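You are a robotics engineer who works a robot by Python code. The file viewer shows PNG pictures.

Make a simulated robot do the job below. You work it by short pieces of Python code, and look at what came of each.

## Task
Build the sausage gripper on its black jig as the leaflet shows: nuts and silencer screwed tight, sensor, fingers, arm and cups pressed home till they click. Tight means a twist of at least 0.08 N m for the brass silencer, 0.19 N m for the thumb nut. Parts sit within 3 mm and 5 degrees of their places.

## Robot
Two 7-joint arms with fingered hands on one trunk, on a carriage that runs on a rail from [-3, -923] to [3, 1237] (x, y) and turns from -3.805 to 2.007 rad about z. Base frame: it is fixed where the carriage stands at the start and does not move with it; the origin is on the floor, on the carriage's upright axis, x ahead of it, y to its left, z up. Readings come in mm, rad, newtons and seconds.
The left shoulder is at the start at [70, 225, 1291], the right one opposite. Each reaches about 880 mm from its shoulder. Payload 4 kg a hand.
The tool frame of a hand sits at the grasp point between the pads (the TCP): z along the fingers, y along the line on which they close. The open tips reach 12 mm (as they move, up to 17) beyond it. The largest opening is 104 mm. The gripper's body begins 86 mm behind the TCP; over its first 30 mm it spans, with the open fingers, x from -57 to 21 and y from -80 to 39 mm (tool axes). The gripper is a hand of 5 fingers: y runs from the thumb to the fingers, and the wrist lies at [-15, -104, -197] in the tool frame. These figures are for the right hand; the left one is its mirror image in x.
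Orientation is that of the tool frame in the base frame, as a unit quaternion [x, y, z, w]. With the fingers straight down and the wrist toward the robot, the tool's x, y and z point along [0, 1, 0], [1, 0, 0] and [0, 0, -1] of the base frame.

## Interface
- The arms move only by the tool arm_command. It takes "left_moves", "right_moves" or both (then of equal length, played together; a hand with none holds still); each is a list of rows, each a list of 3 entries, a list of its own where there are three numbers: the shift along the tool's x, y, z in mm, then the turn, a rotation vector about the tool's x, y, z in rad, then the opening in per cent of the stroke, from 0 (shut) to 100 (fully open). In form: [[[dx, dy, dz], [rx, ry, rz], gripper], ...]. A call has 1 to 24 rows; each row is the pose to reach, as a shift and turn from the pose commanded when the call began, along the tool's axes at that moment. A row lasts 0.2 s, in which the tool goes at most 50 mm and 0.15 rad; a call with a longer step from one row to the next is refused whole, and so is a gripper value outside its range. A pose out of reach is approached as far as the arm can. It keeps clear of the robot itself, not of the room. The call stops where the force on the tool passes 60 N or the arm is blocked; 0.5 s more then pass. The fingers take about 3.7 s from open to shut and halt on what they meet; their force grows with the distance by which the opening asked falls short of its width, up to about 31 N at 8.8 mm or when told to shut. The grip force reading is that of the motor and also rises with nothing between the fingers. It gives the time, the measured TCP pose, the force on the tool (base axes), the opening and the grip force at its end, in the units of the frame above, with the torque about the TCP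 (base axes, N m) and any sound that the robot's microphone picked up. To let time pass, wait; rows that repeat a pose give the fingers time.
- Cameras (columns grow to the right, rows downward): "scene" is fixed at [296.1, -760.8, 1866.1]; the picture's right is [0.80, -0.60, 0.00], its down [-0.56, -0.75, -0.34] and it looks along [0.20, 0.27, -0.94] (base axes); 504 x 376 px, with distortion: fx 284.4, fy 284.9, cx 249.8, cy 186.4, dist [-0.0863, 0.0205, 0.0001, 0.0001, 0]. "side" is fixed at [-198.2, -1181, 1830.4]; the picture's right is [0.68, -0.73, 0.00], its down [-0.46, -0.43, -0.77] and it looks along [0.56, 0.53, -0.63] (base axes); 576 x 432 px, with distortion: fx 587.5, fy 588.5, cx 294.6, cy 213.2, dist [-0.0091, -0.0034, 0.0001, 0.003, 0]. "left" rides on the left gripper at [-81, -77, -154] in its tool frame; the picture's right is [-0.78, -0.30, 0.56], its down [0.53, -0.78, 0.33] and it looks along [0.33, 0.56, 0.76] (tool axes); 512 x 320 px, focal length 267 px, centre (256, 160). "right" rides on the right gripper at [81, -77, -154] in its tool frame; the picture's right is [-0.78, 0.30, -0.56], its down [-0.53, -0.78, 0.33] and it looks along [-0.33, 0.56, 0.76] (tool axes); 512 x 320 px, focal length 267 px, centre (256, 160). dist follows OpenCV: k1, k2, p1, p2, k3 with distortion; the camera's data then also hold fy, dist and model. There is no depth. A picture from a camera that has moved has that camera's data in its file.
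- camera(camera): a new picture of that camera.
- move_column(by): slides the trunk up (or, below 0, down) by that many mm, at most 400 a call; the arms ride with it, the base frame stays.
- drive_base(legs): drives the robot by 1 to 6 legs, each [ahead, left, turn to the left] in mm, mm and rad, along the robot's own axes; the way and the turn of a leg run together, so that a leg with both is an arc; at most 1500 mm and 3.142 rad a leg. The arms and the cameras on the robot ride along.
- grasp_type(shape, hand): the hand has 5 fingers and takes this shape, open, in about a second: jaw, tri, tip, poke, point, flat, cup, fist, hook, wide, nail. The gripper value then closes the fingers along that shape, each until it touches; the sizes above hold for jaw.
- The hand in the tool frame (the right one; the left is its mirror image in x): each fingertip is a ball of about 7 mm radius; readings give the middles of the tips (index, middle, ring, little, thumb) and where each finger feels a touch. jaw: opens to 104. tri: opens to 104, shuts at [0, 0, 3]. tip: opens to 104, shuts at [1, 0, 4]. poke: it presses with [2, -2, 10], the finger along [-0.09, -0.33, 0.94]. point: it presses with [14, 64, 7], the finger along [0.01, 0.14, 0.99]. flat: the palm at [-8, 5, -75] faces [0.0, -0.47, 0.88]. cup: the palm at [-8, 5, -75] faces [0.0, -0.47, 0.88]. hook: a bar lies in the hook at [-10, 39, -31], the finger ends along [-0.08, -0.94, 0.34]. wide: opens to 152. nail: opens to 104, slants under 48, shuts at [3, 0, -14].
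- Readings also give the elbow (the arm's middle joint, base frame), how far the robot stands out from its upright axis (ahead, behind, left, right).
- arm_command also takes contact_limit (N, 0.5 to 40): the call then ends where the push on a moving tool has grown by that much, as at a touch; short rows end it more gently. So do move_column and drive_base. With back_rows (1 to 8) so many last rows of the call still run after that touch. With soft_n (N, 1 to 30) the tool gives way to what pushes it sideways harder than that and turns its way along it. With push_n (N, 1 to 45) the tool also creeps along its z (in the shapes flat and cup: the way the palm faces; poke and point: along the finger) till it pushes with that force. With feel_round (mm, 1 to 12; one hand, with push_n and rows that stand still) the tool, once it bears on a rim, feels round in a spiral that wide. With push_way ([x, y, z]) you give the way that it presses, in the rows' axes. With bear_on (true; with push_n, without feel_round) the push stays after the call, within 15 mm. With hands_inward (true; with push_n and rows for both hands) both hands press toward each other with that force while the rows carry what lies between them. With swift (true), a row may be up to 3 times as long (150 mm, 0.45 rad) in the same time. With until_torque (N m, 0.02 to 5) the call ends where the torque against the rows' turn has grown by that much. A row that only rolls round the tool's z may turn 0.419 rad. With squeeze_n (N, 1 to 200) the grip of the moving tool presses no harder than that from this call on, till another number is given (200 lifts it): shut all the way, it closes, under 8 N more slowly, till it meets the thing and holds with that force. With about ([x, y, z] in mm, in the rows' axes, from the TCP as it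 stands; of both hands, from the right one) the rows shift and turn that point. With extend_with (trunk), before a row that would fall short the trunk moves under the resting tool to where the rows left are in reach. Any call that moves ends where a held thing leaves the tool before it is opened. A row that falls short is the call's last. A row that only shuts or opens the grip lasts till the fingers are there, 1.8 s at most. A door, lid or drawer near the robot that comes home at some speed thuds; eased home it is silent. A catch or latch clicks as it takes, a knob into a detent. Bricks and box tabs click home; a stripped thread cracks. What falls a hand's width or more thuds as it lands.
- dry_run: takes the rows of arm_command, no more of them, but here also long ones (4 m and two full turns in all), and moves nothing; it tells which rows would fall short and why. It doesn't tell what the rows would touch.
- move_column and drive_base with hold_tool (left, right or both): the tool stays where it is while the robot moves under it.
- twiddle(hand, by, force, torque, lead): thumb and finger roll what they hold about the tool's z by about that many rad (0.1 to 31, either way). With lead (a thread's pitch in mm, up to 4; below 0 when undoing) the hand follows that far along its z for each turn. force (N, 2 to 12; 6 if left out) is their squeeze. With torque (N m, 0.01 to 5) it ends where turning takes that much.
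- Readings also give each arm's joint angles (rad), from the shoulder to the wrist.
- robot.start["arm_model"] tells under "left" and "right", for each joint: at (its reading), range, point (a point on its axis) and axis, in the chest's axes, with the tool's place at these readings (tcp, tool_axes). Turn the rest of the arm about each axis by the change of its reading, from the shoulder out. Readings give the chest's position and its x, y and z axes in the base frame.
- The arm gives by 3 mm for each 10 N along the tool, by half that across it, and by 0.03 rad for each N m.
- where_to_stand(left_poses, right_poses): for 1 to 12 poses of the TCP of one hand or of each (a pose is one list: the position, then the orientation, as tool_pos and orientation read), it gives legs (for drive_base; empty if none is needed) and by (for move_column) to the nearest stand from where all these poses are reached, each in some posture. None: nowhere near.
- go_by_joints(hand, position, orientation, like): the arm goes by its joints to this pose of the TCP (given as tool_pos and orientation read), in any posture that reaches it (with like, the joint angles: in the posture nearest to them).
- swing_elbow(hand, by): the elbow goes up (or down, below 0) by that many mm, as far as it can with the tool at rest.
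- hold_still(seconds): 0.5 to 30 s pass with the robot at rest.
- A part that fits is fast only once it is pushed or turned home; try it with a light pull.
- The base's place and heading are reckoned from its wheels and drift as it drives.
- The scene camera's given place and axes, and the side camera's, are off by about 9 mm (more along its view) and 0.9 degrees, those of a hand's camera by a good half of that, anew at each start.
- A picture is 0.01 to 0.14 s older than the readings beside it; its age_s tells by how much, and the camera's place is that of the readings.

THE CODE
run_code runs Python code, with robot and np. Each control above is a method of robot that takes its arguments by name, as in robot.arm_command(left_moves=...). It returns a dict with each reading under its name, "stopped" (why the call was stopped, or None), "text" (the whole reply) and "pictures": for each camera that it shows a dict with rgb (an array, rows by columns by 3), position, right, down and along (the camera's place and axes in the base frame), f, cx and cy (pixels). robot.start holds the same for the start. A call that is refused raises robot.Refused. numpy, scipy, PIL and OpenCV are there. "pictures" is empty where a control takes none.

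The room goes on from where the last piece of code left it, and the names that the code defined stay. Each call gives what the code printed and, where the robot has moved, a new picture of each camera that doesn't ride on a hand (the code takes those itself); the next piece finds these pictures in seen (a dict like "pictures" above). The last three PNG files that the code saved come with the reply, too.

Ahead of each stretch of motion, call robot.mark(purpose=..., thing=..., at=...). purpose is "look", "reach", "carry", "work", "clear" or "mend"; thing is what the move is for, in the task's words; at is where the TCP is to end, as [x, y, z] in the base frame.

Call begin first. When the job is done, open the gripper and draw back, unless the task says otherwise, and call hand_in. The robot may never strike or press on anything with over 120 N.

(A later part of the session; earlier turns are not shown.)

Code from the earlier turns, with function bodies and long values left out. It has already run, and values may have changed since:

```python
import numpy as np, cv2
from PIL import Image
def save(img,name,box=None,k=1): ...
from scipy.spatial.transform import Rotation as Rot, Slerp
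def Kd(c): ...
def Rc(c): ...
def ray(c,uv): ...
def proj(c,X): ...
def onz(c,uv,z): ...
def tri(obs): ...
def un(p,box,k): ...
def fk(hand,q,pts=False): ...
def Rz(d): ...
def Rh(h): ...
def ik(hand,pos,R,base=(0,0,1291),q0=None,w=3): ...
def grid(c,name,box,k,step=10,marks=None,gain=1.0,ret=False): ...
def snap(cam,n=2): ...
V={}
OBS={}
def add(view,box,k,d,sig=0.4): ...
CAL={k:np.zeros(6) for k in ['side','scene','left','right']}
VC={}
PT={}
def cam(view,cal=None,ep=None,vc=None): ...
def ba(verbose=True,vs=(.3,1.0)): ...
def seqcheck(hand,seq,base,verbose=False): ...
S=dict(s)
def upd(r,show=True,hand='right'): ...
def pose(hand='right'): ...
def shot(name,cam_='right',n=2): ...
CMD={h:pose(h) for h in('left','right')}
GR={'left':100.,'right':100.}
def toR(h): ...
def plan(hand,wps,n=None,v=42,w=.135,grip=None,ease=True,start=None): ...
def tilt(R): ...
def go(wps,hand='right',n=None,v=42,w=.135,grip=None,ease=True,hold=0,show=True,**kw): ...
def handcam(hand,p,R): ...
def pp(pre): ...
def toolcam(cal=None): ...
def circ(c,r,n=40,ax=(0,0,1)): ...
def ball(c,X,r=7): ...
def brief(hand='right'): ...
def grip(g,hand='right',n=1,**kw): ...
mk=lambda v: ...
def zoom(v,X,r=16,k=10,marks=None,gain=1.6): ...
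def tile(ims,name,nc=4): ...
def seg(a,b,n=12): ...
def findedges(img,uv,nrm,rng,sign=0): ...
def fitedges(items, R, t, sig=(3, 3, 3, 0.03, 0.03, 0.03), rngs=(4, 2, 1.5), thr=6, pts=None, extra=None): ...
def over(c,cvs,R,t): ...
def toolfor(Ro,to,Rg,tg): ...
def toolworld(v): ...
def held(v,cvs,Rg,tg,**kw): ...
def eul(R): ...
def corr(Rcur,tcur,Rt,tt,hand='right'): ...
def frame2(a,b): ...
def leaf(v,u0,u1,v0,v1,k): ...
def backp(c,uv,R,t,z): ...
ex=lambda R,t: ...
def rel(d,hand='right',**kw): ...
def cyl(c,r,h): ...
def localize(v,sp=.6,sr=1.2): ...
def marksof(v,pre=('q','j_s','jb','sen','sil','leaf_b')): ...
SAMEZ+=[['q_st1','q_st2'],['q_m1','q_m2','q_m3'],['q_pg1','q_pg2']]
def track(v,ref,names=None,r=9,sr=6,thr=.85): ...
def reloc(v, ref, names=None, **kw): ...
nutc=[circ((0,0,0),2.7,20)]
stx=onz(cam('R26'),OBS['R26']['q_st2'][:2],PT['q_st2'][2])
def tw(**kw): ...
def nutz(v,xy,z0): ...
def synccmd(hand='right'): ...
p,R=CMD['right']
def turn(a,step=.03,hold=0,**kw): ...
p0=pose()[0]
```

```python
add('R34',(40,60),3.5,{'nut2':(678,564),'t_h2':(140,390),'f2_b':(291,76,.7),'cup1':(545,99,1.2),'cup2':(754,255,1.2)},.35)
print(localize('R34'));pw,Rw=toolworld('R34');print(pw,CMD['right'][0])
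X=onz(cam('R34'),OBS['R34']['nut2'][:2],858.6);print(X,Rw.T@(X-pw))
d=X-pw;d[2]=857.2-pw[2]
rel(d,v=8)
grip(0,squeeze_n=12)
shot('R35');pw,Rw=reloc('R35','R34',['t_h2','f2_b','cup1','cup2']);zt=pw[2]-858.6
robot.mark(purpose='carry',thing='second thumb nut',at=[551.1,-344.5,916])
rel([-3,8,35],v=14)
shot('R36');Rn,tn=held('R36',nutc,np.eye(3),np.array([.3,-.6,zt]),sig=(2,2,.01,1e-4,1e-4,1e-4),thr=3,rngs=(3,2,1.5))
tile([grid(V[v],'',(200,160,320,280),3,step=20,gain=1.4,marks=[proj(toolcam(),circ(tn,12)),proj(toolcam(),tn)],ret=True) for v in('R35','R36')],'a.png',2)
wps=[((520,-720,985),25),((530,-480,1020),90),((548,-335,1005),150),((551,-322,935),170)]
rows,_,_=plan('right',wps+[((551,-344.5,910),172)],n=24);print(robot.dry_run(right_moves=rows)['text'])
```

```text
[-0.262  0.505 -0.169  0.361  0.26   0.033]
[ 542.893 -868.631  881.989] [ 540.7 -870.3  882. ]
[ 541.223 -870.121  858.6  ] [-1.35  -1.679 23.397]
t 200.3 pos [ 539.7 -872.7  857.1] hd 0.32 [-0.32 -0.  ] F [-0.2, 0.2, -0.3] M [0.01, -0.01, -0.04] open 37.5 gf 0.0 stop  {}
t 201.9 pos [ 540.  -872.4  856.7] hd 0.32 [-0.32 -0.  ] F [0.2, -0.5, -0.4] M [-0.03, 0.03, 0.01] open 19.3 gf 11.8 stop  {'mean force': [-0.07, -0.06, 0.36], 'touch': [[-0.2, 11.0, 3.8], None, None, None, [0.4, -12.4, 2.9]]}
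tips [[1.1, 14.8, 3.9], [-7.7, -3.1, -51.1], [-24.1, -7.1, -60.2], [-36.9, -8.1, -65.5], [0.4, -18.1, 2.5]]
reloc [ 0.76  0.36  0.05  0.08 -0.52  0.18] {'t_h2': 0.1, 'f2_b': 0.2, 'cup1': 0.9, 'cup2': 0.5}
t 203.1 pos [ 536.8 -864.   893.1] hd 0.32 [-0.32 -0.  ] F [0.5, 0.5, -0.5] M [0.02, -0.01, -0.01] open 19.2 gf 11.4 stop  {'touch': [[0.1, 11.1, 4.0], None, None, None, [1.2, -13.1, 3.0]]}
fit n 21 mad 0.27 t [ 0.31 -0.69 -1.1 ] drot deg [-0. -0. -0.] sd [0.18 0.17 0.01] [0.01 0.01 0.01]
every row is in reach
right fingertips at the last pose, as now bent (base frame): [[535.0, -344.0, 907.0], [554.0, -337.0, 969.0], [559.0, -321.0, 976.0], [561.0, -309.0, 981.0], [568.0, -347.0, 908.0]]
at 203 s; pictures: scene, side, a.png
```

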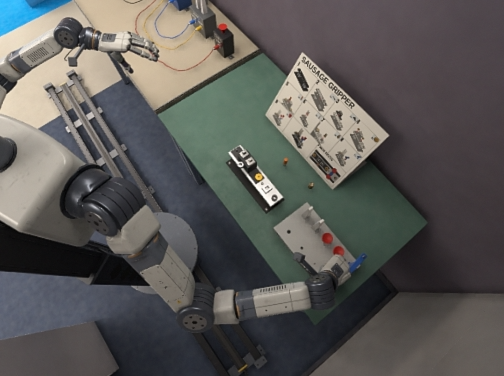

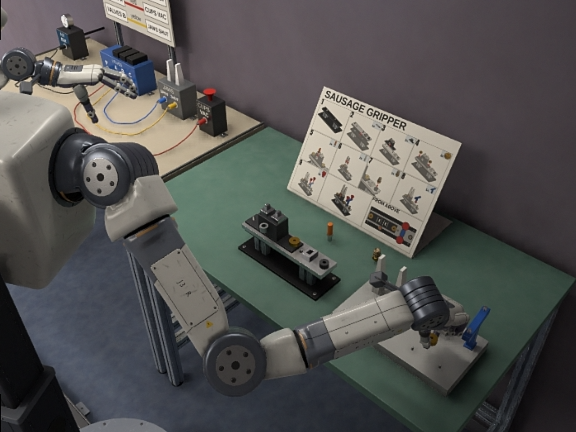

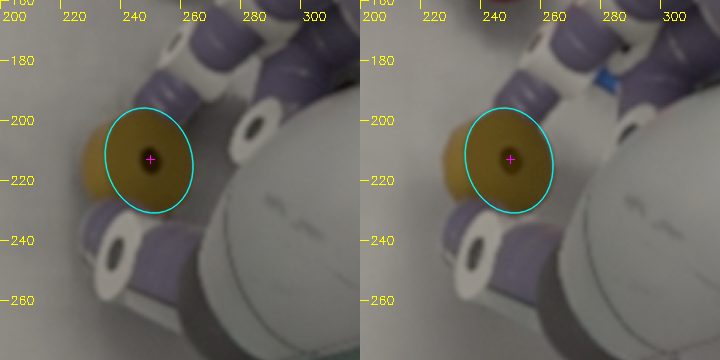

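```python
go([((520,-730,980),25),((530,-480,1012),88)]);print(S['right_joint angles'],S['right_elbow'])
shot('R37')
go([((546,-335,1000),148),((551,-322,935),170)]);print(S['right_joint angles'],S['right_elbow'],S['chest position'])
shot('R38')
grid(V['R38'],'a.png',(0,20,340,320),4,step=20,gain=1.4,marks=marksof('R38',('q','j_s','jb','n2')))
```

```text
t 206.2 pos [ 529.7 -481.6 1011.1] hd 88.17 [-0.35 -0.11] F [-0.4, 0.5, -0.1] M [0.01, -0.02, -0.03] open 19.2 gf 11.7 stop  {'touch': [[-0.2, 10.9, 4.6], None, None, None, [0.5, -13.4, 3.0]]}
[-0.304, 1.026, 0.478, 1.958, 1.63, -1.466, -0.897] [275.1, -743.1, 1126.4]
t 209.1 pos [ 549.4 -322.8  936.7] hd 170.43 [ 0.32 -0.03] F [-1.2, 0.3, -0.6] M [0.01, 0.0, 0.0] open 19.2 gf 11.9 stop  {'touch': [[-0.9, 10.7, 4.0], None, None, None, [1.2, -13.1, 3.5]]}
[0.911, 0.799, -0.997, 1.389, 1.721, -1.819, -1.955] [456.3, -574.3, 1148.5] [-1.0, -300.3, 1291.6]
at 209 s; pictures: scene, side, a.png
```

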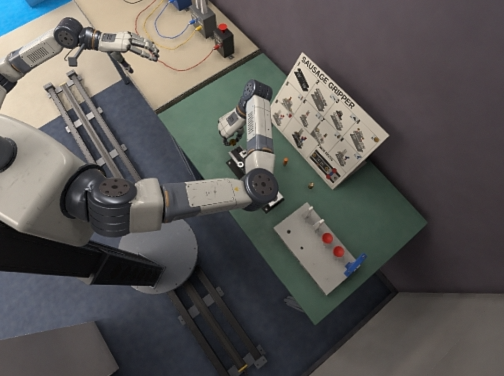

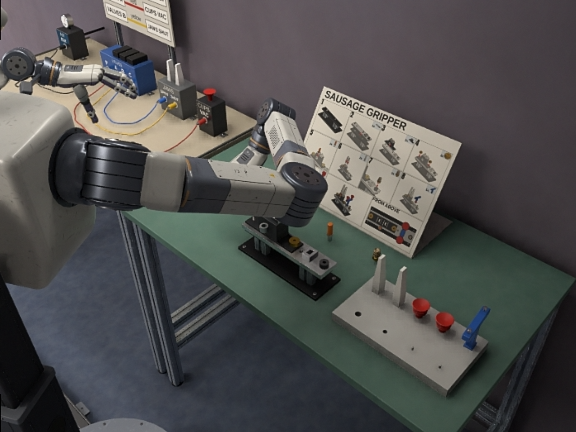

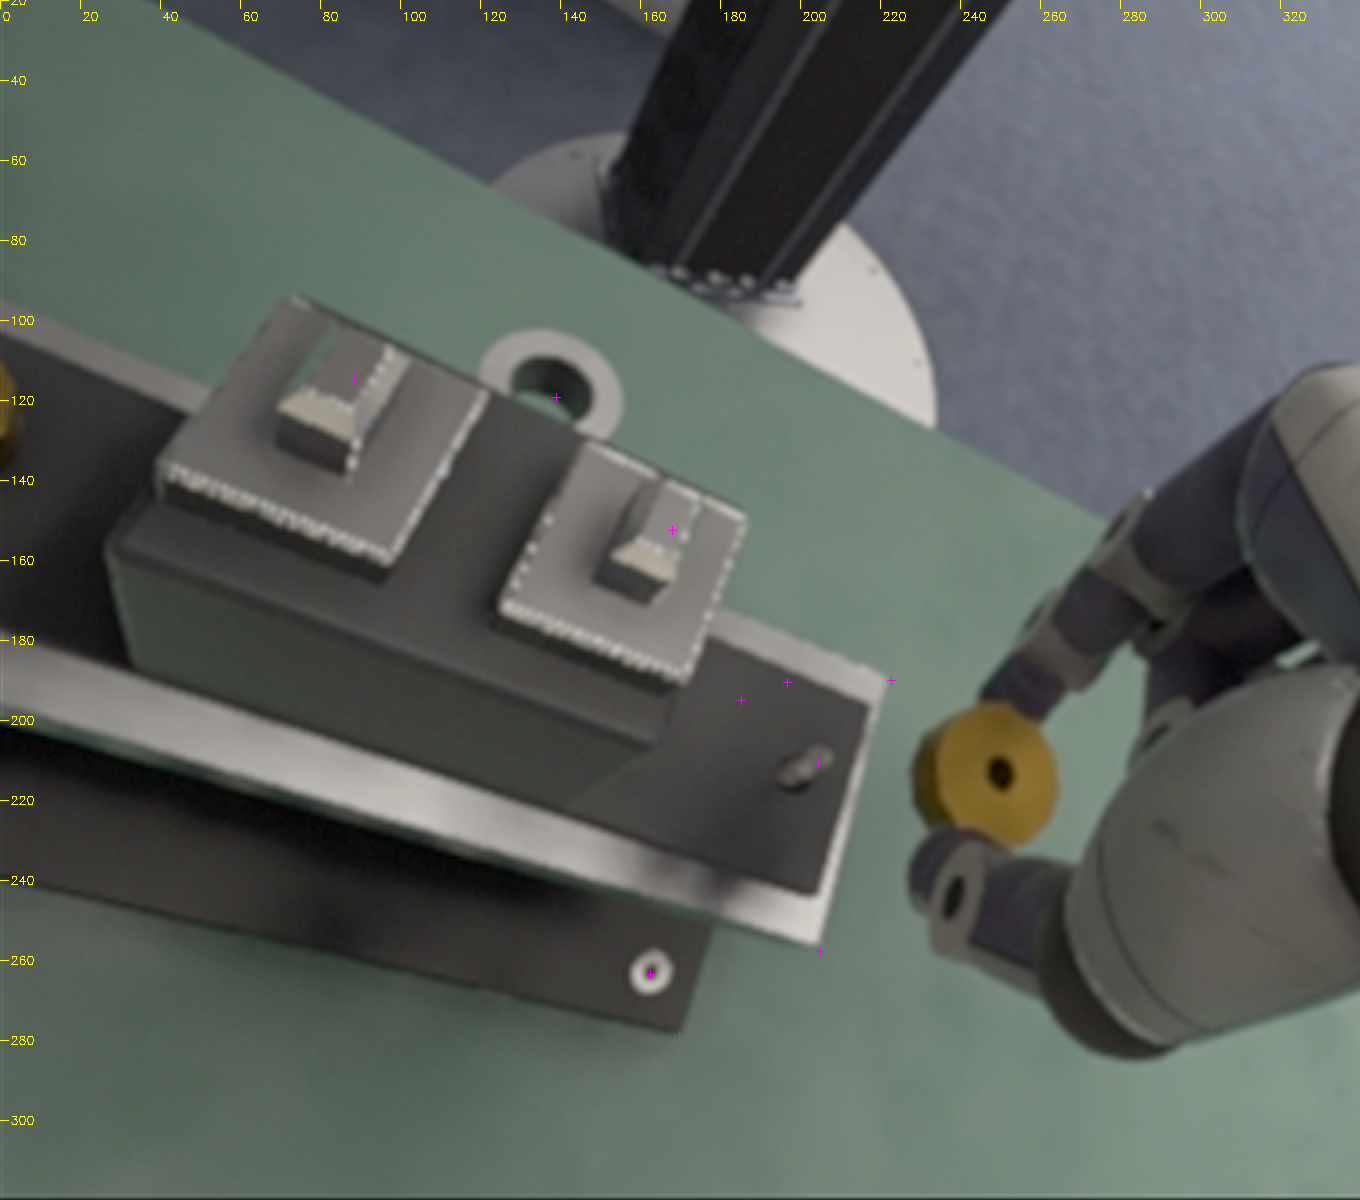

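```python
add('R38',(0,20),4,{'q_st1':(818,758,.5),'q_fr':(888,678),'q_fl':(820,945),'j_s_fl':(652,971),'jb_fl':(680,1031,.6),'q_m3':(814,894,.6),'q_m4':(869,705,.6),'q_ring':(552,386,.6),'q_pg1':(667,515,1),'q_pg2':(354,365,1),
 'w1_fi':(502,603,.7),'w1_fo':(687,671,.7),'w1_no':(745,516,.7),'w1_ni':(592,444,.7),'w2_fo':(160,466,.7),'w2_fi':(387,558,.7),'w2_ni':(487,392,.7),'w2_no':(293,297,.7)})
add('R26',(0,40),4,{'w1_no':(362,156),'w1_ni':(517,287),'w1_fi':(637,183),'w1_fo':(508,63),'w2_ni':(599,357),'w2_no':(738,471),'w2_fo':(836,367),'w2_fi':(713,256)},.7)
add('R20',(100,40),4.5,{'w2_ni':(510,330),'w2_no':(507,432),'w2_fo':(613,453),'w1_no':(514,191),'w1_ni':(511,278),'w1_fi':(612,315),'w1_fo':(612,220)},.7)
add('R30',(170,160),5,{'w2_fo':(264,263),'w2_fi':(102,449),'w2_ni':(285,645)},.8)
SAMEZ+=[['w1_fi','w1_fo','w1_no','w1_ni','w2_fo','w2_fi','w2_ni','w2_no']]
ba(False,vs=(.6,1.2));pp(('q','w'));print(CAL['right'],VC['R38'])
Rn,tn=held('R38',nutc,np.eye(3),tn,sig=(2,2,.01,1e-4,1e-4,1e-4),thr=3,rngs=(2,1.5))
pw,Rw=toolworld('R38');nb=pw+Rw@(tn+[0,0,15]);stx=onz(cam('R38'),OBS['R38']['q_st1'][:2],PT['q_st1'][2]);print(nb,stx)
rel(stx+[0,0,3.5]-nb,n=4)
shot('R39');pw,Rw=reloc('R39','R38');nb=pw+Rw@(tn+[0,0,15]);print('nut bottom',nb,'stud',stx)
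```

```text
q_fl [ 579.4 -328.   890.5]; q_fr [ 522.9 -327.5  890.5]; q_st1 [ 551.  -344.6  907.4]; q_boss [ 548.6 -573.   902.5]; q_st2 [ 549.5 -480.4  907.4]; q_br [ 520.5 -587.6  890.5]; q_ring [ 520.1 -411.6  935.1]; q_hs [ 549.1 -502.7  890.5]; q_m1 [ 567.7 -491.8  895.6]; q_m2 [ 529.1 -490.8  895.6]; q_pg1 [ 550.8 -394.5  971.2]; q_pg2 [ 549.7 -429.8  971.2]; w2_ni [ 537.5 -418.4  956.3]; w2_no [ 537.1 -441.   956.3]; w2_fo [ 562.  -442.   956.2]; w1_no [ 538.3 -382.8  956.3]; w1_ni [ 537.9 -405.1  956.2]; w1_fi [ 562.7 -405.9  956.2]; w1_fo [ 562.8 -383.   956.4]; q_m3 [ 571.8 -333.   895.7]; w2_fi [ 562.2 -419.2  956.2]
[ 2.969 -0.369  1.988  7.161  3.177 -4.237] [ 0.376  0.244  0.189 -0.036 -0.267 -0.365]
fit n 21 mad 0.13 t [ 0.08 -0.95 -1.1 ] drot deg [-0. -0.  0.] sd [0.14 0.13 0.01] [0.01 0.01 0.01]
[ 551.929 -322.471  921.205] [ 550.904 -344.537  907.446]
t 210.4 pos [ 548.8 -344.3  925.2] hd 170.18 [0.25 0.06] F [-0.6, -0.1, -0.6] M [-0.01, 0.0, -0.03] open 19.2 gf 11.8 stop  {'touch': [[-0.4, 10.6, 4.4], None, None, None, [1.3, -12.6, 3.2]]}
reloc [ 0.1  -1.23 -0.18 -0.42 -0.03  0.74] {'q_fl': 3.3, 'j_s_fl': 0.0, 'jb_fl': 0.2, 'q_ring': 0.2, 'w1_fi': 1.2, 'w1_fo': 1.2, 'w2_fo': 0.2, 'w2_fi': 0.2}
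nut bottom [ 551.961 -344.221  911.664] stud [ 550.904 -344.537  907.446]
at 210 s; pictures: scene, side
```

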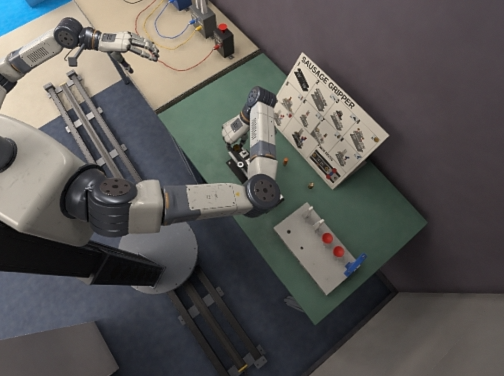

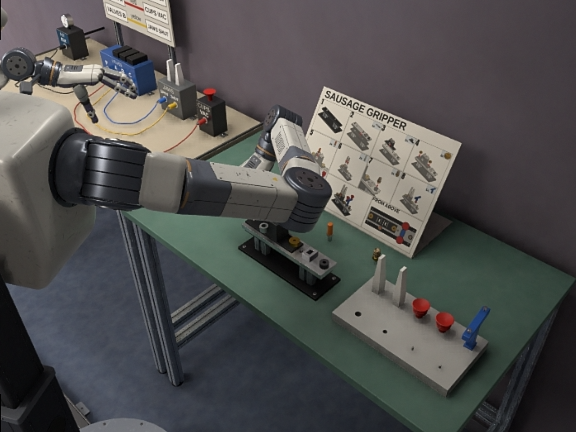

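```python
p0,R0=CMD['right']
go([(p0+[-.9,-.3,-2],R0),(p0+[-.9,-.3,-14],R0)],v=1.5,ease=False,contact_limit=2.5)
shot('R40');pw,Rw=reloc('R40','R38');
Rn,tn2=held('R40',nutc,np.eye(3),tn,sig=(2,2,.01,1e-4,1e-4,1e-4),thr=3,rngs=(3,2,1.5))
nb=pw+Rw@(tn+[0,0,15]);print('nut bottom',nb,'stud',stx)
grid(V['R40'],'a.png',(170,160,320,290),4,step=20,gain=1.5,marks=[proj(cam('R40'),seg(stx-[0,0,13],stx+[0,0,15]))])
```

```text
t 213.0 pos [ 548.5 -346.3  915.5] hd 170.35 [0.34 0.13] F [0.2, -0.1, 1.2] M [0.01, 0.02, -0.01] open 18.7 gf 11.9 stop stopped in row 10 (right hand): the force on the tool changed by as much as was asked {'touch': [[0.3, 11.0, 4.6], None, None, None, [1.1, -13.6, 3.0]]}
reloc [-0.16  0.98  0.83  0.82  0.06 -0.62] {'j_s_fl': 0.3, 'jb_fl': 0.1, 'q_ring': 0.3, 'w1_fi': 0.4, 'w2_fo': 0.1, 'w2_fi': 0.2}
fit n 21 mad 0.10 t [-0.02 -0.92 -1.1 ] drot deg [0. 0. 0.] sd [0.14 0.13 0.01] [0.01 0.01 0.01]
nut bottom [ 550.669 -345.236  900.353] stud [ 550.904 -344.537  907.446]
at 213 s; pictures: scene, side, a.png
```

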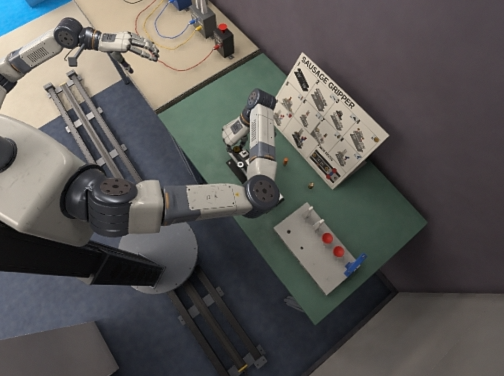

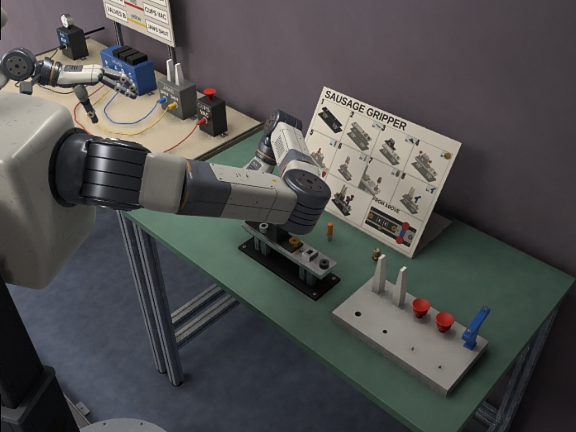

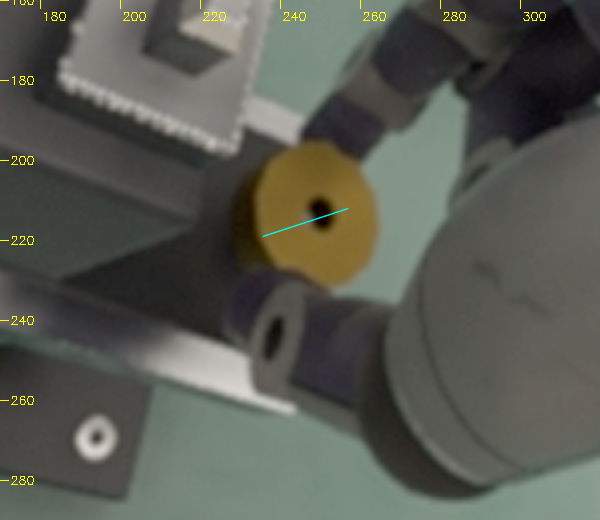

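```python
robot.mark(purpose='work',thing='second thumb nut',at=[550,-345,910.5])
r=tw(by=19,lead=1.25,force=6)
shot('R41');pw,Rw=reloc('R41','R38')
def nutz(v,xy,z0):
    return fitedges([(cam(v),[circ((0,0,0),2.55,20),circ((0,0,0),12.1,40)])],np.eye(3),np.array([xy[0],xy[1],z0]),sig=(.25,.25,10,1e-4,1e-4,1e-4),thr=3,rngs=(4,3,2,1.5))[1]
nutz('R40',stx,916);x=nutz('R41',stx,912)
grid(V['R41'],'a.png',(170,160,320,290),4,step=20,gain=1.5,marks=[proj(cam('R41'),x)])
```

```text
t 264.5 pos [ 548.4 -345.3  911.5] hd 170.18 [0.25 0.06] F [-0.3, 0.6, -1.5] M [0.03, -0.02, 0.01] open 26.6 gf 0.1 stop  {'fingers rolled': 18.954, 'strokes': 26}
[6.8, 18.6, 4.2] [-6.6, -21.1, 3.0]
strokes: 26
reloc [ 0.24  0.44 -0.67  0.97 -0.13  0.3 ] {'j_s_fl': 0.3, 'jb_fl': 0.2, 'q_ring': 0.1, 'w1_fi': 1.2, 'w2_fo': 0.2, 'w2_fi': 0.1}
fit n 61 mad 0.38 t [ 550.55 -344.91  914.94] drot deg [0. 0. 0.] sd [0.15 0.21 0.35] [0.01 0.01 0.01]
fit n 60 mad 0.43 t [ 550.86 -344.79  911.04] drot deg [0. 0. 0.] sd [0.15 0.22 0.36] [0.01 0.01 0.01]
at 264 s; pictures: scene, side, a.png
```

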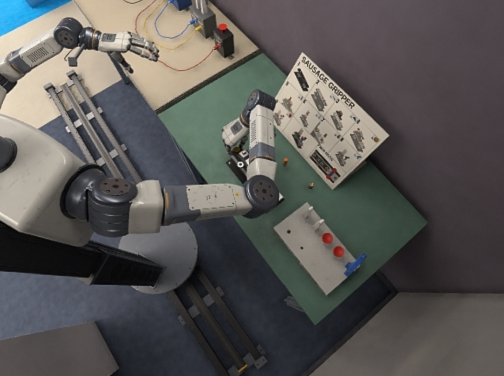

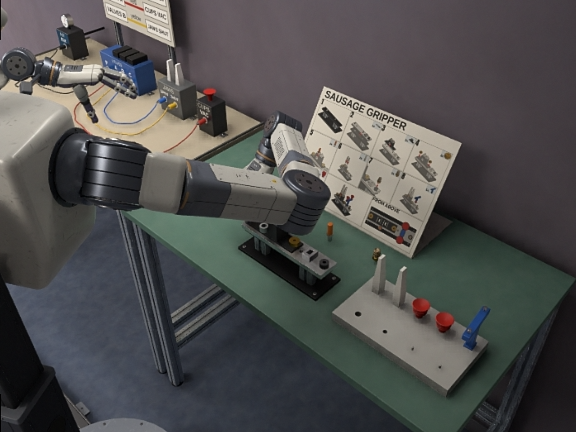

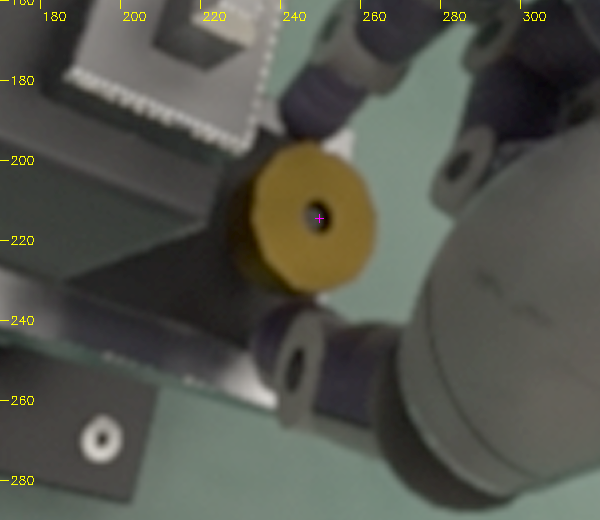

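```python
r=tw(by=7,lead=1.25,force=10)
shot('R42');pw,Rw=reloc('R42','R38');x=nutz('R42',stx,910.5)
```

```text
t 301.3 pos [ 546.2 -348.4  908.3] hd 150.26 [0.44 0.39] F [1.5, 2.3, 1.8] M [0.03, -0.07, 0.02] open 31.7 gf 0.0 stop it turns too hard, or the strokes slip, at about 0.39 N m {'mean force': [-0.45, 0.24, 1.01], 'touch': [None, None, None, None, [0.3, -25.0, 11.0]], 'fingers rolled': 2.793, 'strokes': 7}
[0.1, 22.4, 4.2] [-2.0, -24.4, 2.6]
stopped: it turns too hard, or the strokes slip, at about 0.39 N m
reloc [ 0.92 -0.4  -0.05  0.94  0.51  0.97] {'j_s_fl': 1.3, 'jb_fl': 0.8, 'w1_fi': 0.2, 'w2_fo': 1.0, 'w2_fi': 1.7}
fit n 57 mad 0.30 t [ 551.46 -344.51  910.49] drot deg [ 0.  0. -0.] sd [0.12 0.24 0.34] [0.01 0.01 0.01]
at 301 s; pictures: scene, side
```

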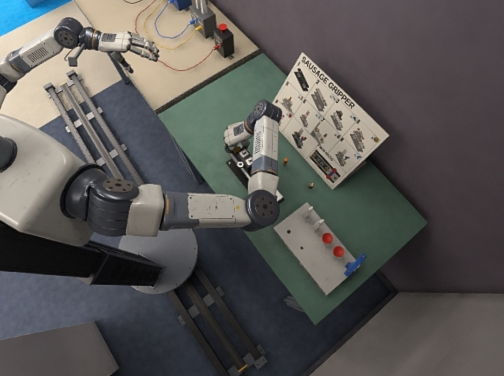

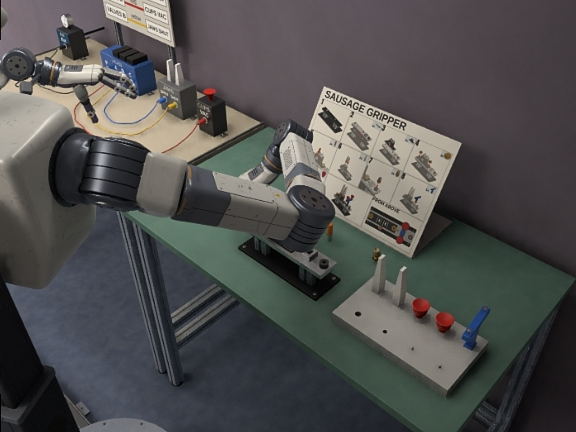

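```python
CMD['right']=pose()
p0=CMD['right'][0]+np.array([550.9,-344.6,910.3])-pw
print(pw,p0)
go([(CMD['right'][0]+[.5,1,2],152),(p0,168)],n=4,grip=33)
grip(0,squeeze_n=25)
turn(.6,until_torque=.23)
shot('R43');pw,Rw=reloc('R43','R38');x=nutz('R43',stx,910.5);print(pw)
grid(V['R43'],'a.png',(170,160,320,290),4,step=20,gain=1.5,marks=[proj(cam('R43'),x)])
```

```text
[ 548.936 -348.88   908.246] [ 548.164 -344.12   910.354]
t 302.6 pos [ 548.8 -343.8  910.7] hd 168.14 [0.09 0.07] F [0.5, 0.4, -0.1] M [0.0, 0.02, -0.01] open 34.3 gf 0.0 stop  {}
t 304.2 pos [ 549.8 -343.2  910.5] hd 168.07 [ 0.16 -0.02] F [0.7, 3.8, 0.4] M [0.0, 0.02, -0.02] open 18.7 gf 25.3 stop  {'mean force': [0.28, 1.32, 0.05], 'touch': [[2.2, 11.4, 2.9], None, None, None, [1.2, -12.5, 2.2]]}
tips [[1.3, 15.2, 3.4], [-8.5, -4.3, -54.4], [-25.5, -7.2, -60.9], [-36.0, -8.0, -66.8], [-0.8, -16.1, 2.2]]
t 308.3 pos [ 550.1 -340.1  909.3] hd 151.44 [0.35 0.08] F [1.5, 3.5, 0.4] M [-0.01, 0.04, 0.22] open 17.4 gf 24.9 stop stopped in row 11 (right hand): the torque grew by the amount asked; the commanded pose is now the measured one {'touch': [[0.6, 10.4, 3.3], None, None, None, [1.0, -11.8, 1.8]]}
reloc [ 1.07  0.11 -0.24 -0.95  0.79  0.3 ] {'j_s_fl': 0.8, 'jb_fl': 1.3, 'w1_fi': 2.6, 'w1_fo': 0.3, 'w2_fo': 3.1, 'w2_fi': 0.3}
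fit n 55 mad 0.33 t [ 550.74 -344.67  911.04] drot deg [ 0.  0. -0.] sd [0.11 0.24 0.37] [0.01 0.01 0.01]
[ 552.433 -339.453  909.118]
at 308 s; pictures: scene, side, a.png
```

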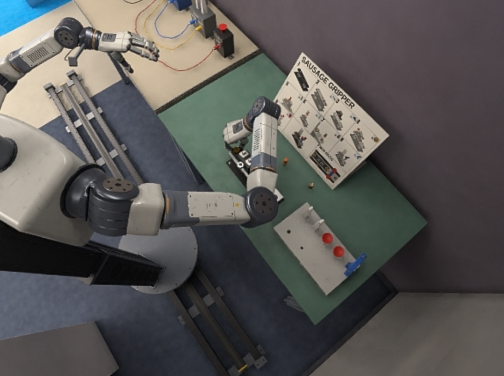

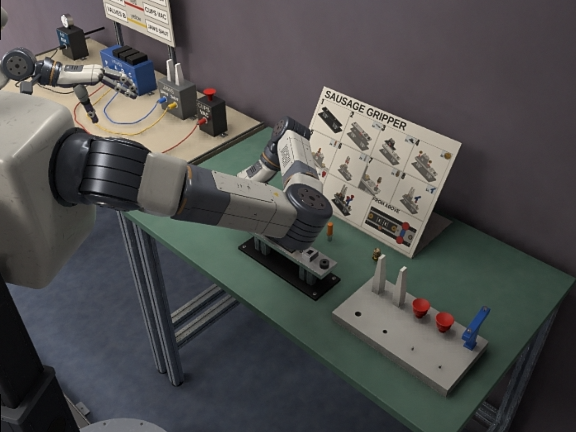

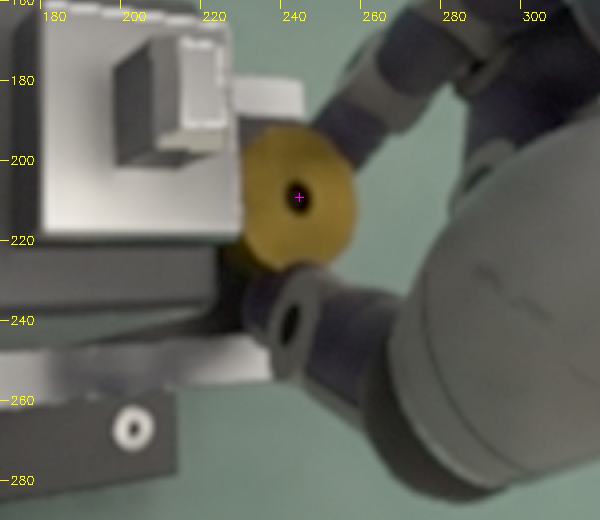

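```python
CMD['right']=pose()
robot.mark(purpose='clear',thing='second thumb nut',at=[560,-328,970])
grip(33)
robot.mark(purpose='reach',thing='sensor',at=[685,-476.7,865])
CMD['right']=pose();p0=CMD['right'][0]
go([(p0+[2,8,25],152),((585,-335,995),135),((665,-450,965),80),((685,-476.7,895),60)],grip=28);print(S['right_joint angles'],S['right_fingertips'])
shot('R44')
grid(V['R44'],'a.png',(0,0,400,320),3.4,step=20,gain=1.3,marks=marksof('R44',('q','j_s','jb','n2','s','w','leaf')))
```

```text
t 309.6 pos [ 550.9 -342.9  910.4] hd 150.93 [0.1  0.06] F [-0.5, 0.2, 0.2] M [0.01, 0.0, 0.0] open 33.7 gf 0.2 stop  {'mean force': [0.49, 0.92, -0.66]}
tips [[0.8, 24.4, 3.8], [-8.8, -3.4, -47.7], [-25.1, -7.3, -56.4], [-36.2, -7.5, -62.4], [0.4, -25.3, 3.2]]
t 312.8 pos [ 682.4 -476.4  894.3] hd 60.2 [0.17 0.19] F [-0.3, -0.2, -0.6] M [0.03, 0.03, 0.0] open 30.6 gf 0.1 stop  {}
[0.367, 1.204, -0.588, 1.401, 1.698, -0.799, -0.747] [[-0.4, 21.0, 4.2], [-9.1, -4.3, -47.0], [-25.0, -6.4, -55.7], [-37.4, -7.7, -61.5], [-0.4, -23.5, 2.6]]
at 313 s; pictures: scene, side, a.png
```

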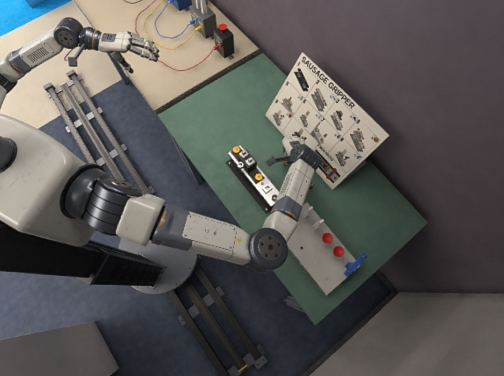

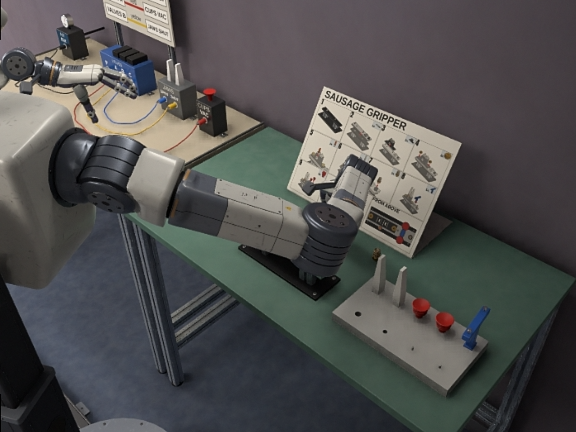

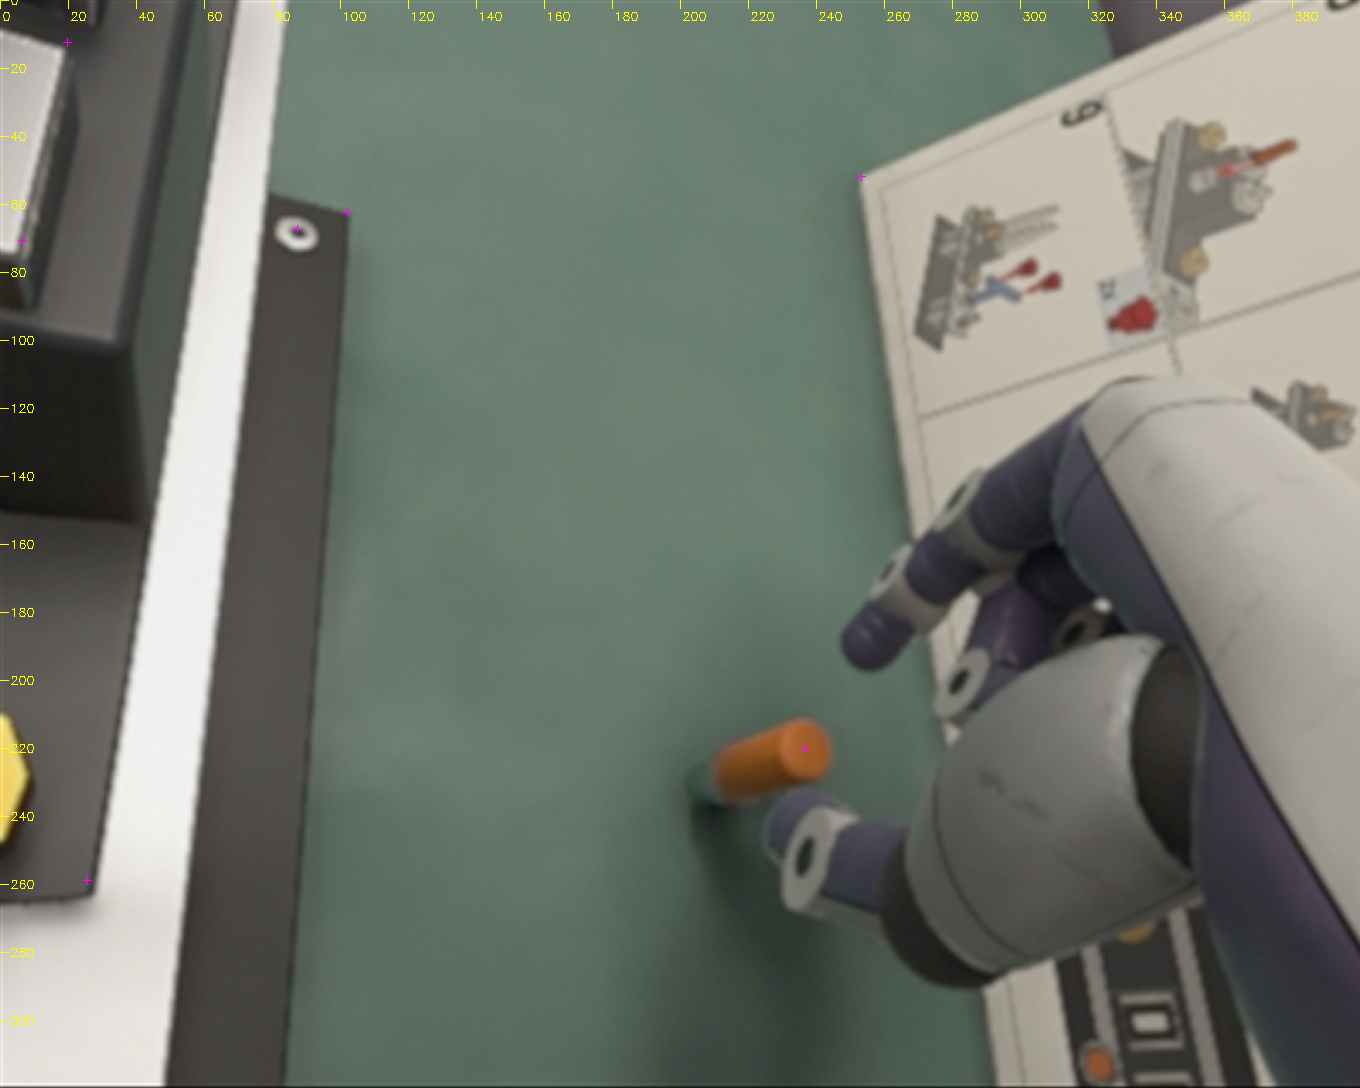

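```python
add('R44',(0,0),3.4,{'sen_top':(806,750,.4),'j_s_fl':(298,232),'jb_fl':(351,215),'leaf_bl':(860,177),'q_m1':(94,895,.8),'w2_fi':(67,49,1),'w2_fo':(21,254,1)},.5);print(localize('R44'))
def silh(c,R,t,prof,n=6):
    o_=R.T@(c['position']-t);D=np.hypot(o_[0],o_[1]);a=np.arctan2(o_[1],o_[0]);out=[]
    for r0,z0,r1,z1 in prof:
        k=(r1-r0)/(z1-z0);cc=(r0+k*(o_[2]-z0))/D
        if abs(cc)>=1: continue
        for sg in(1,-1):
            b=a+sg*np.arccos(cc);e=np.array([np.cos(b),np.sin(b),0]);out.append(seg(e*r0+[0,0,z0],e*r1+[0,0,z1],n))
    return out
def arc(c,R,t,r,z,a0,a1,n=10):
    o_=R.T@(c['position']-t);a=np.arctan2(o_[1],o_[0])+np.radians(np.linspace(a0,a1,n));return np.c_[r*np.cos(a),r*np.sin(a),a*0+z]
def senm(c,R,t): return silh(c,R,t,[(6.5,-3,6.5,-30),(5,-40,5,-50)])+[arc(c,R,t,6.3,-.5,100,260),arc(c,R,t,6.5,-33,-70,70),arc(c,R,t,4.5,-52.5,-60,60)]
I3=np.eye(3);st_=PT['sen_top']
tile([zoom(v,st_-[0,0,25],r=26,k=6.4,gain=1.3,marks=m and over(cam(v),senm(cam(v),I3,st_),I3,st_)) for m in(None,1) for v in['R44','R30','R26','R12']],'a.png')
Image.fromarray(leaf('R10',.6,.9,.68,.95,8)).save('b.png')
```

```text
[-0.2    0.849  0.092  0.02   0.614 -0.62 ]
at 313 s; pictures: a.png, b.png
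```

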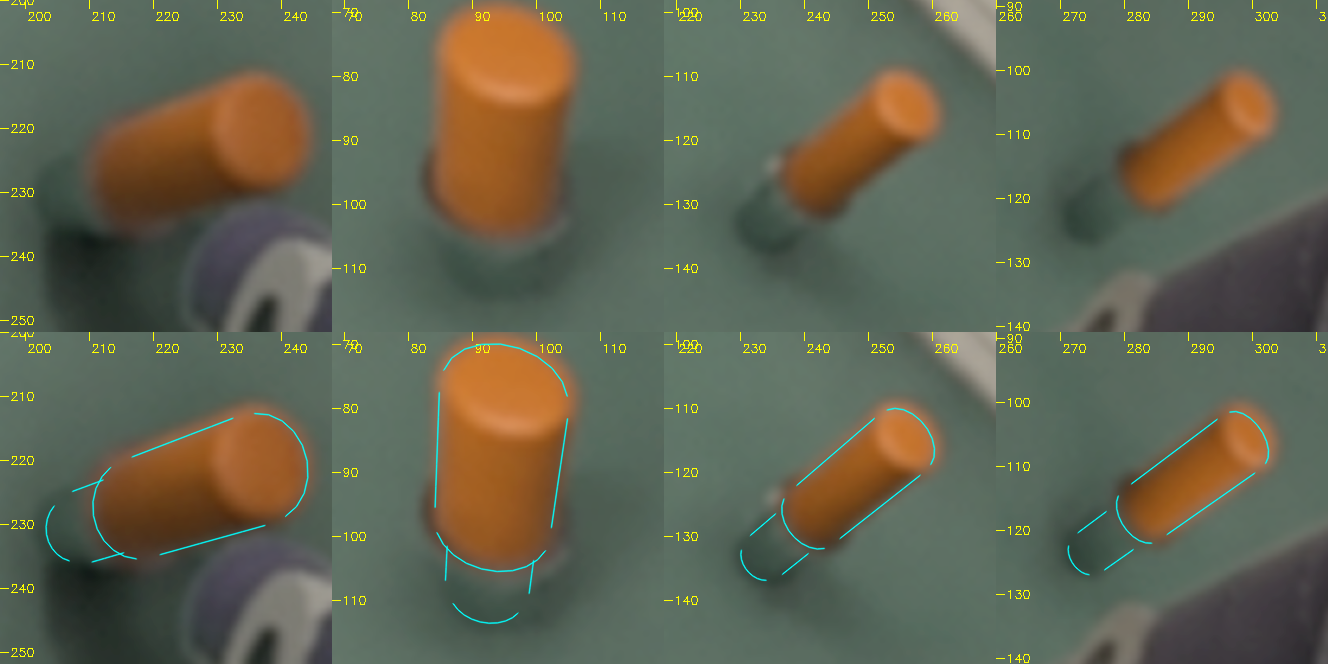

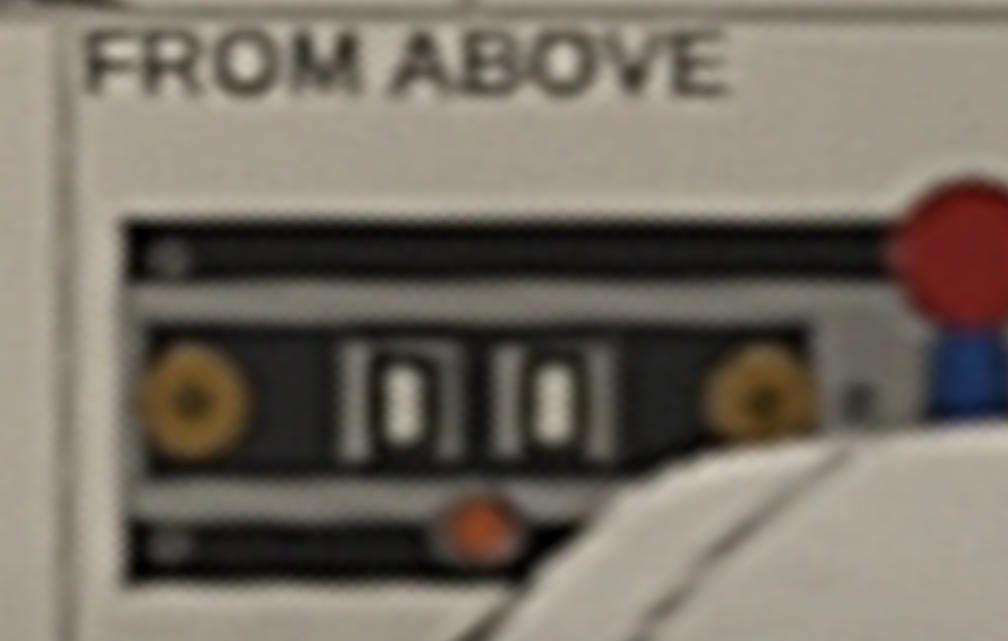

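```python
def senm(c,R,t): return silh(c,R,t,[(6.9,-3,6.9,-28)],8)+[arc(c,R,t,6.7,-.5,100,260),arc(c,R,t,6.9,-33,-60,60)]
c=cam('R44');_,X=fitedges([(c,senm(c,I3,st_))],I3,st_,sig=(2,2,.01,1e-4,1e-4,1e-4),thr=3,rngs=(3,2,1.5))
pw,Rw=toolworld('R44');print(pw,CMD['right'][0],Rw.T@(X-pw))
d=X-pw-Rw@[.3,-.8,0];d[2]=866.5-pw[2]
rel(d,v=8)
shot('R45');pw,Rw=reloc('R45','R44',['j_s_fl','jb_fl','leaf_bl','q_m1','sen_top'])
c=cam('R45');_,X=fitedges([(c,senm(c,I3,st_))],I3,X,sig=(2,2,.01,1e-4,1e-4,1e-4),thr=3,rngs=(3,2,1.5));print(Rw.T@(X-pw),S['right_fingertips'])
grid(V['R45'],'a.png',(200,160,320,280),5,step=20,gain=1.3,marks=over(c,senm(c,I3,X),I3,X))
```

```text
fit n 36 mad 0.22 t [ 685.1  -476.35  873.18] drot deg [ 0. -0. -0.] sd [0.17 0.11 0.01] [0.01 0.01 0.01]
[ 683.908 -474.206  893.187] [ 685.  -476.7  895. ] [-2.222 -1.286 19.996]
t 314.1 pos [ 686.  -475.2  869.1] hd 60.23 [0.17 0.19] F [1.2, -0.4, 0.1] M [-0.03, 0.0, -0.01] open 30.6 gf 0.0 stop  {}
reloc [ 0.84  0.78 -1.   -0.99 -0.02 -0.91] {'j_s_fl': 0.1, 'jb_fl': 0.2, 'leaf_bl': 0.3, 'q_m1': 0.3, 'sen_top': 0.1}
fit n 36 mad 0.19 t [ 685.06 -476.39  873.18] drot deg [-0. -0. -0.] sd [0.17 0.1  0.01] [0.01 0.01 0.01]
[ 0.238 -1.48  -6.15 ] [[-0.4, 21.0, 4.2], [-9.1, -4.3, -47.0], [-25.0, -6.4, -55.7], [-37.4, -7.7, -61.5], [-0.4, -23.5, 2.6]]
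at 314 s; pictures: scene, side, a.png
```

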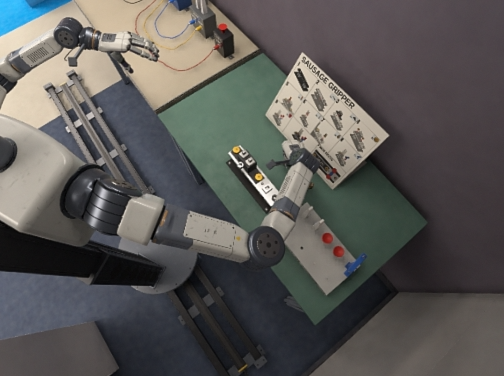

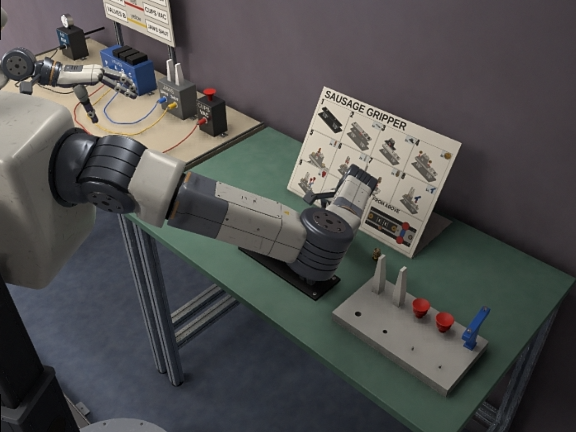

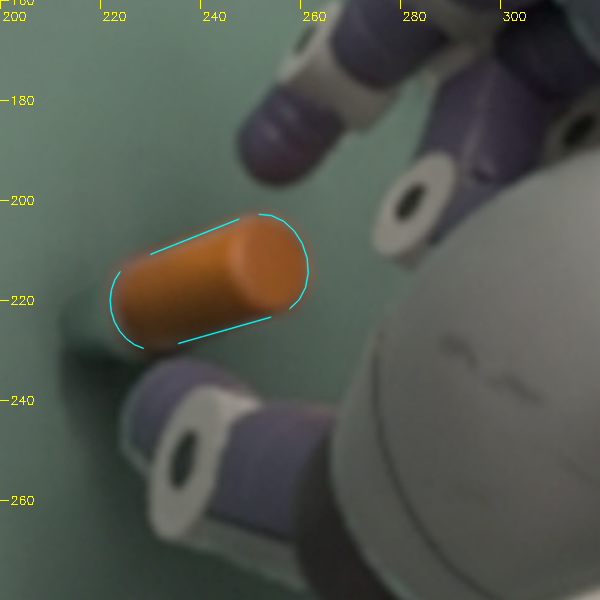

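```python
tg=Rw.T@(X-pw);Rg=Rw.T
grip(0,squeeze_n=12)
shot('R46')
robot.mark(purpose='carry',thing='sensor',at=[520.1,-411.6,964])
rel([-3,2,30],v=12)
shot('R47');tc=toolcam();ims=[]
for v in('R46','R47'):
    R_,t_=held(v,senm(tc,Rg,tg),Rg,tg,sig=(1,1,.3,.05,.05,1e-4),thr=3,rngs=(4,3,2,1.5))
    ims.append(grid(V[v],'',(200,170,300,260),5,step=20,gain=1.3,marks=over(tc,senm(tc,R_,t_)+[circ((0,0,-52.5),4.5)],R_,t_),ret=True))
tile(ims,'a.png',2)
```

```text
t 315.8 pos [ 686.1 -475.4  869.3] hd 60.23 [0.14 0.08] F [0.3, 0.4, 0.4] M [0.0, -0.01, -0.01] open 11.7 gf 12.3 stop  {'mean force': [-0.05, -0.07, 0.11], 'touch': [[1.6, 5.0, 2.5], None, None, None, [-0.5, -8.4, 1.4]]}
tips [[2.4, 9.6, 2.8], [-9.4, -3.6, -52.5], [-24.2, -6.6, -60.5], [-35.4, -8.1, -66.5], [-0.1, -13.2, 2.2]]
t 317.1 pos [ 684.5 -474.9  898.1] hd 60.23 [0.14 0.08] F [-0.1, -0.7, -0.7] M [-0.01, -0.02, -0.02] open 10.6 gf 11.8 stop  {'touch': [[2.1, 4.5, 3.1], None, None, None, [1.4, -7.9, 3.4]]}
fit n 35 mad 0.21 t [ 0.93 -0.44 -6.2 ] drot deg [ 0.9  -0.67 -0.  ] sd [0.25 0.25 0.29] [0.7  0.57 0.01]
fit n 33 mad 0.17 t [ 1.   -0.61 -6.17] drot deg [ 1.02 -0.65 -0.  ] sd [0.24 0.25 0.29] [0.68 0.56 0.01]
at 317 s; pictures: scene, side, a.png
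```

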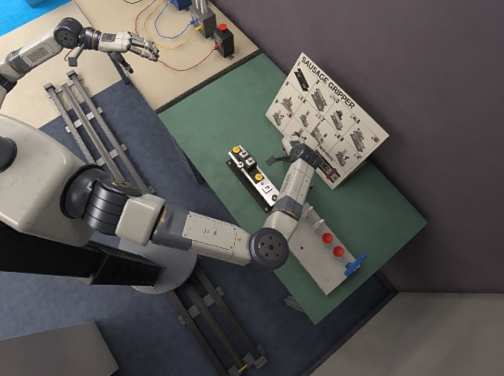

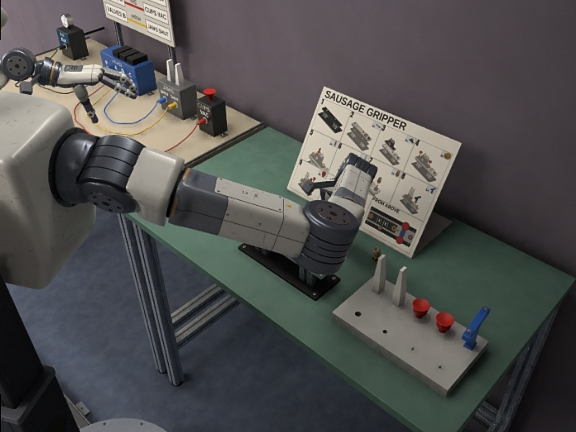

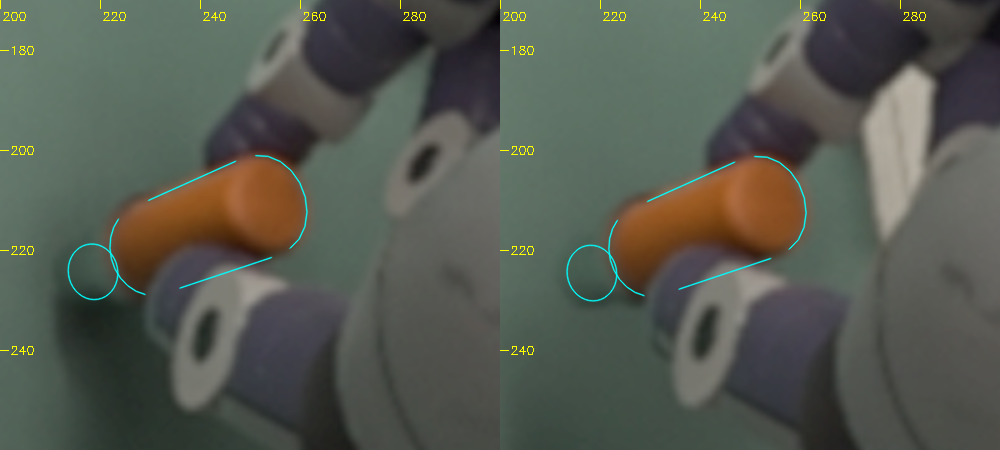

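```python
Rg,tg=R_,t_
Rt=Rh(90);ax=Rt@Rg[:,2];Rt=Rot.from_rotvec(np.cross(ax,[0,0,1])*.8).as_matrix()@Rt;print(tilt(Rt))
go([((640,-482,975),68),((545,-482,1000),84),((518,-447,992),Rt)]);print(S['right_joint angles'])
shot('R48');shot('L48','left')
R_,t_=held('R48',senm(tc,Rg,tg),Rg,tg,sig=(1,1,.3,.05,.05,1e-4),thr=3,rngs=(3,2,1.5))
grid(V['R48'],'a.png',(130,90,330,320),5,step=20,gain=1.4,marks=marksof('R48',('q','j_s','jb','n2','w')))
```

```text
(np.float64(90.0), array([0.82, 0.69]))
t 319.0 pos [ 515.9 -446.8  990.7] hd 89.88 [0.92 0.92] F [0.0, 1.3, -0.5] M [-0.01, -0.01, 0.0] open 11.3 gf 12.1 stop  {'touch': [[1.6, 5.8, 3.1], None, None, None, [2.1, -7.6, 1.9]]}
[0.183, 1.705, -0.623, 1.991, 2.189, -0.709, -1.129]
fit n 35 mad 0.33 t [ 1.24 -0.25 -6.18] drot deg [-0.48  2.1   0.  ] sd [0.26 0.27 0.29] [0.68 0.62 0.01]
at 319 s; pictures: scene, side, a.png
```

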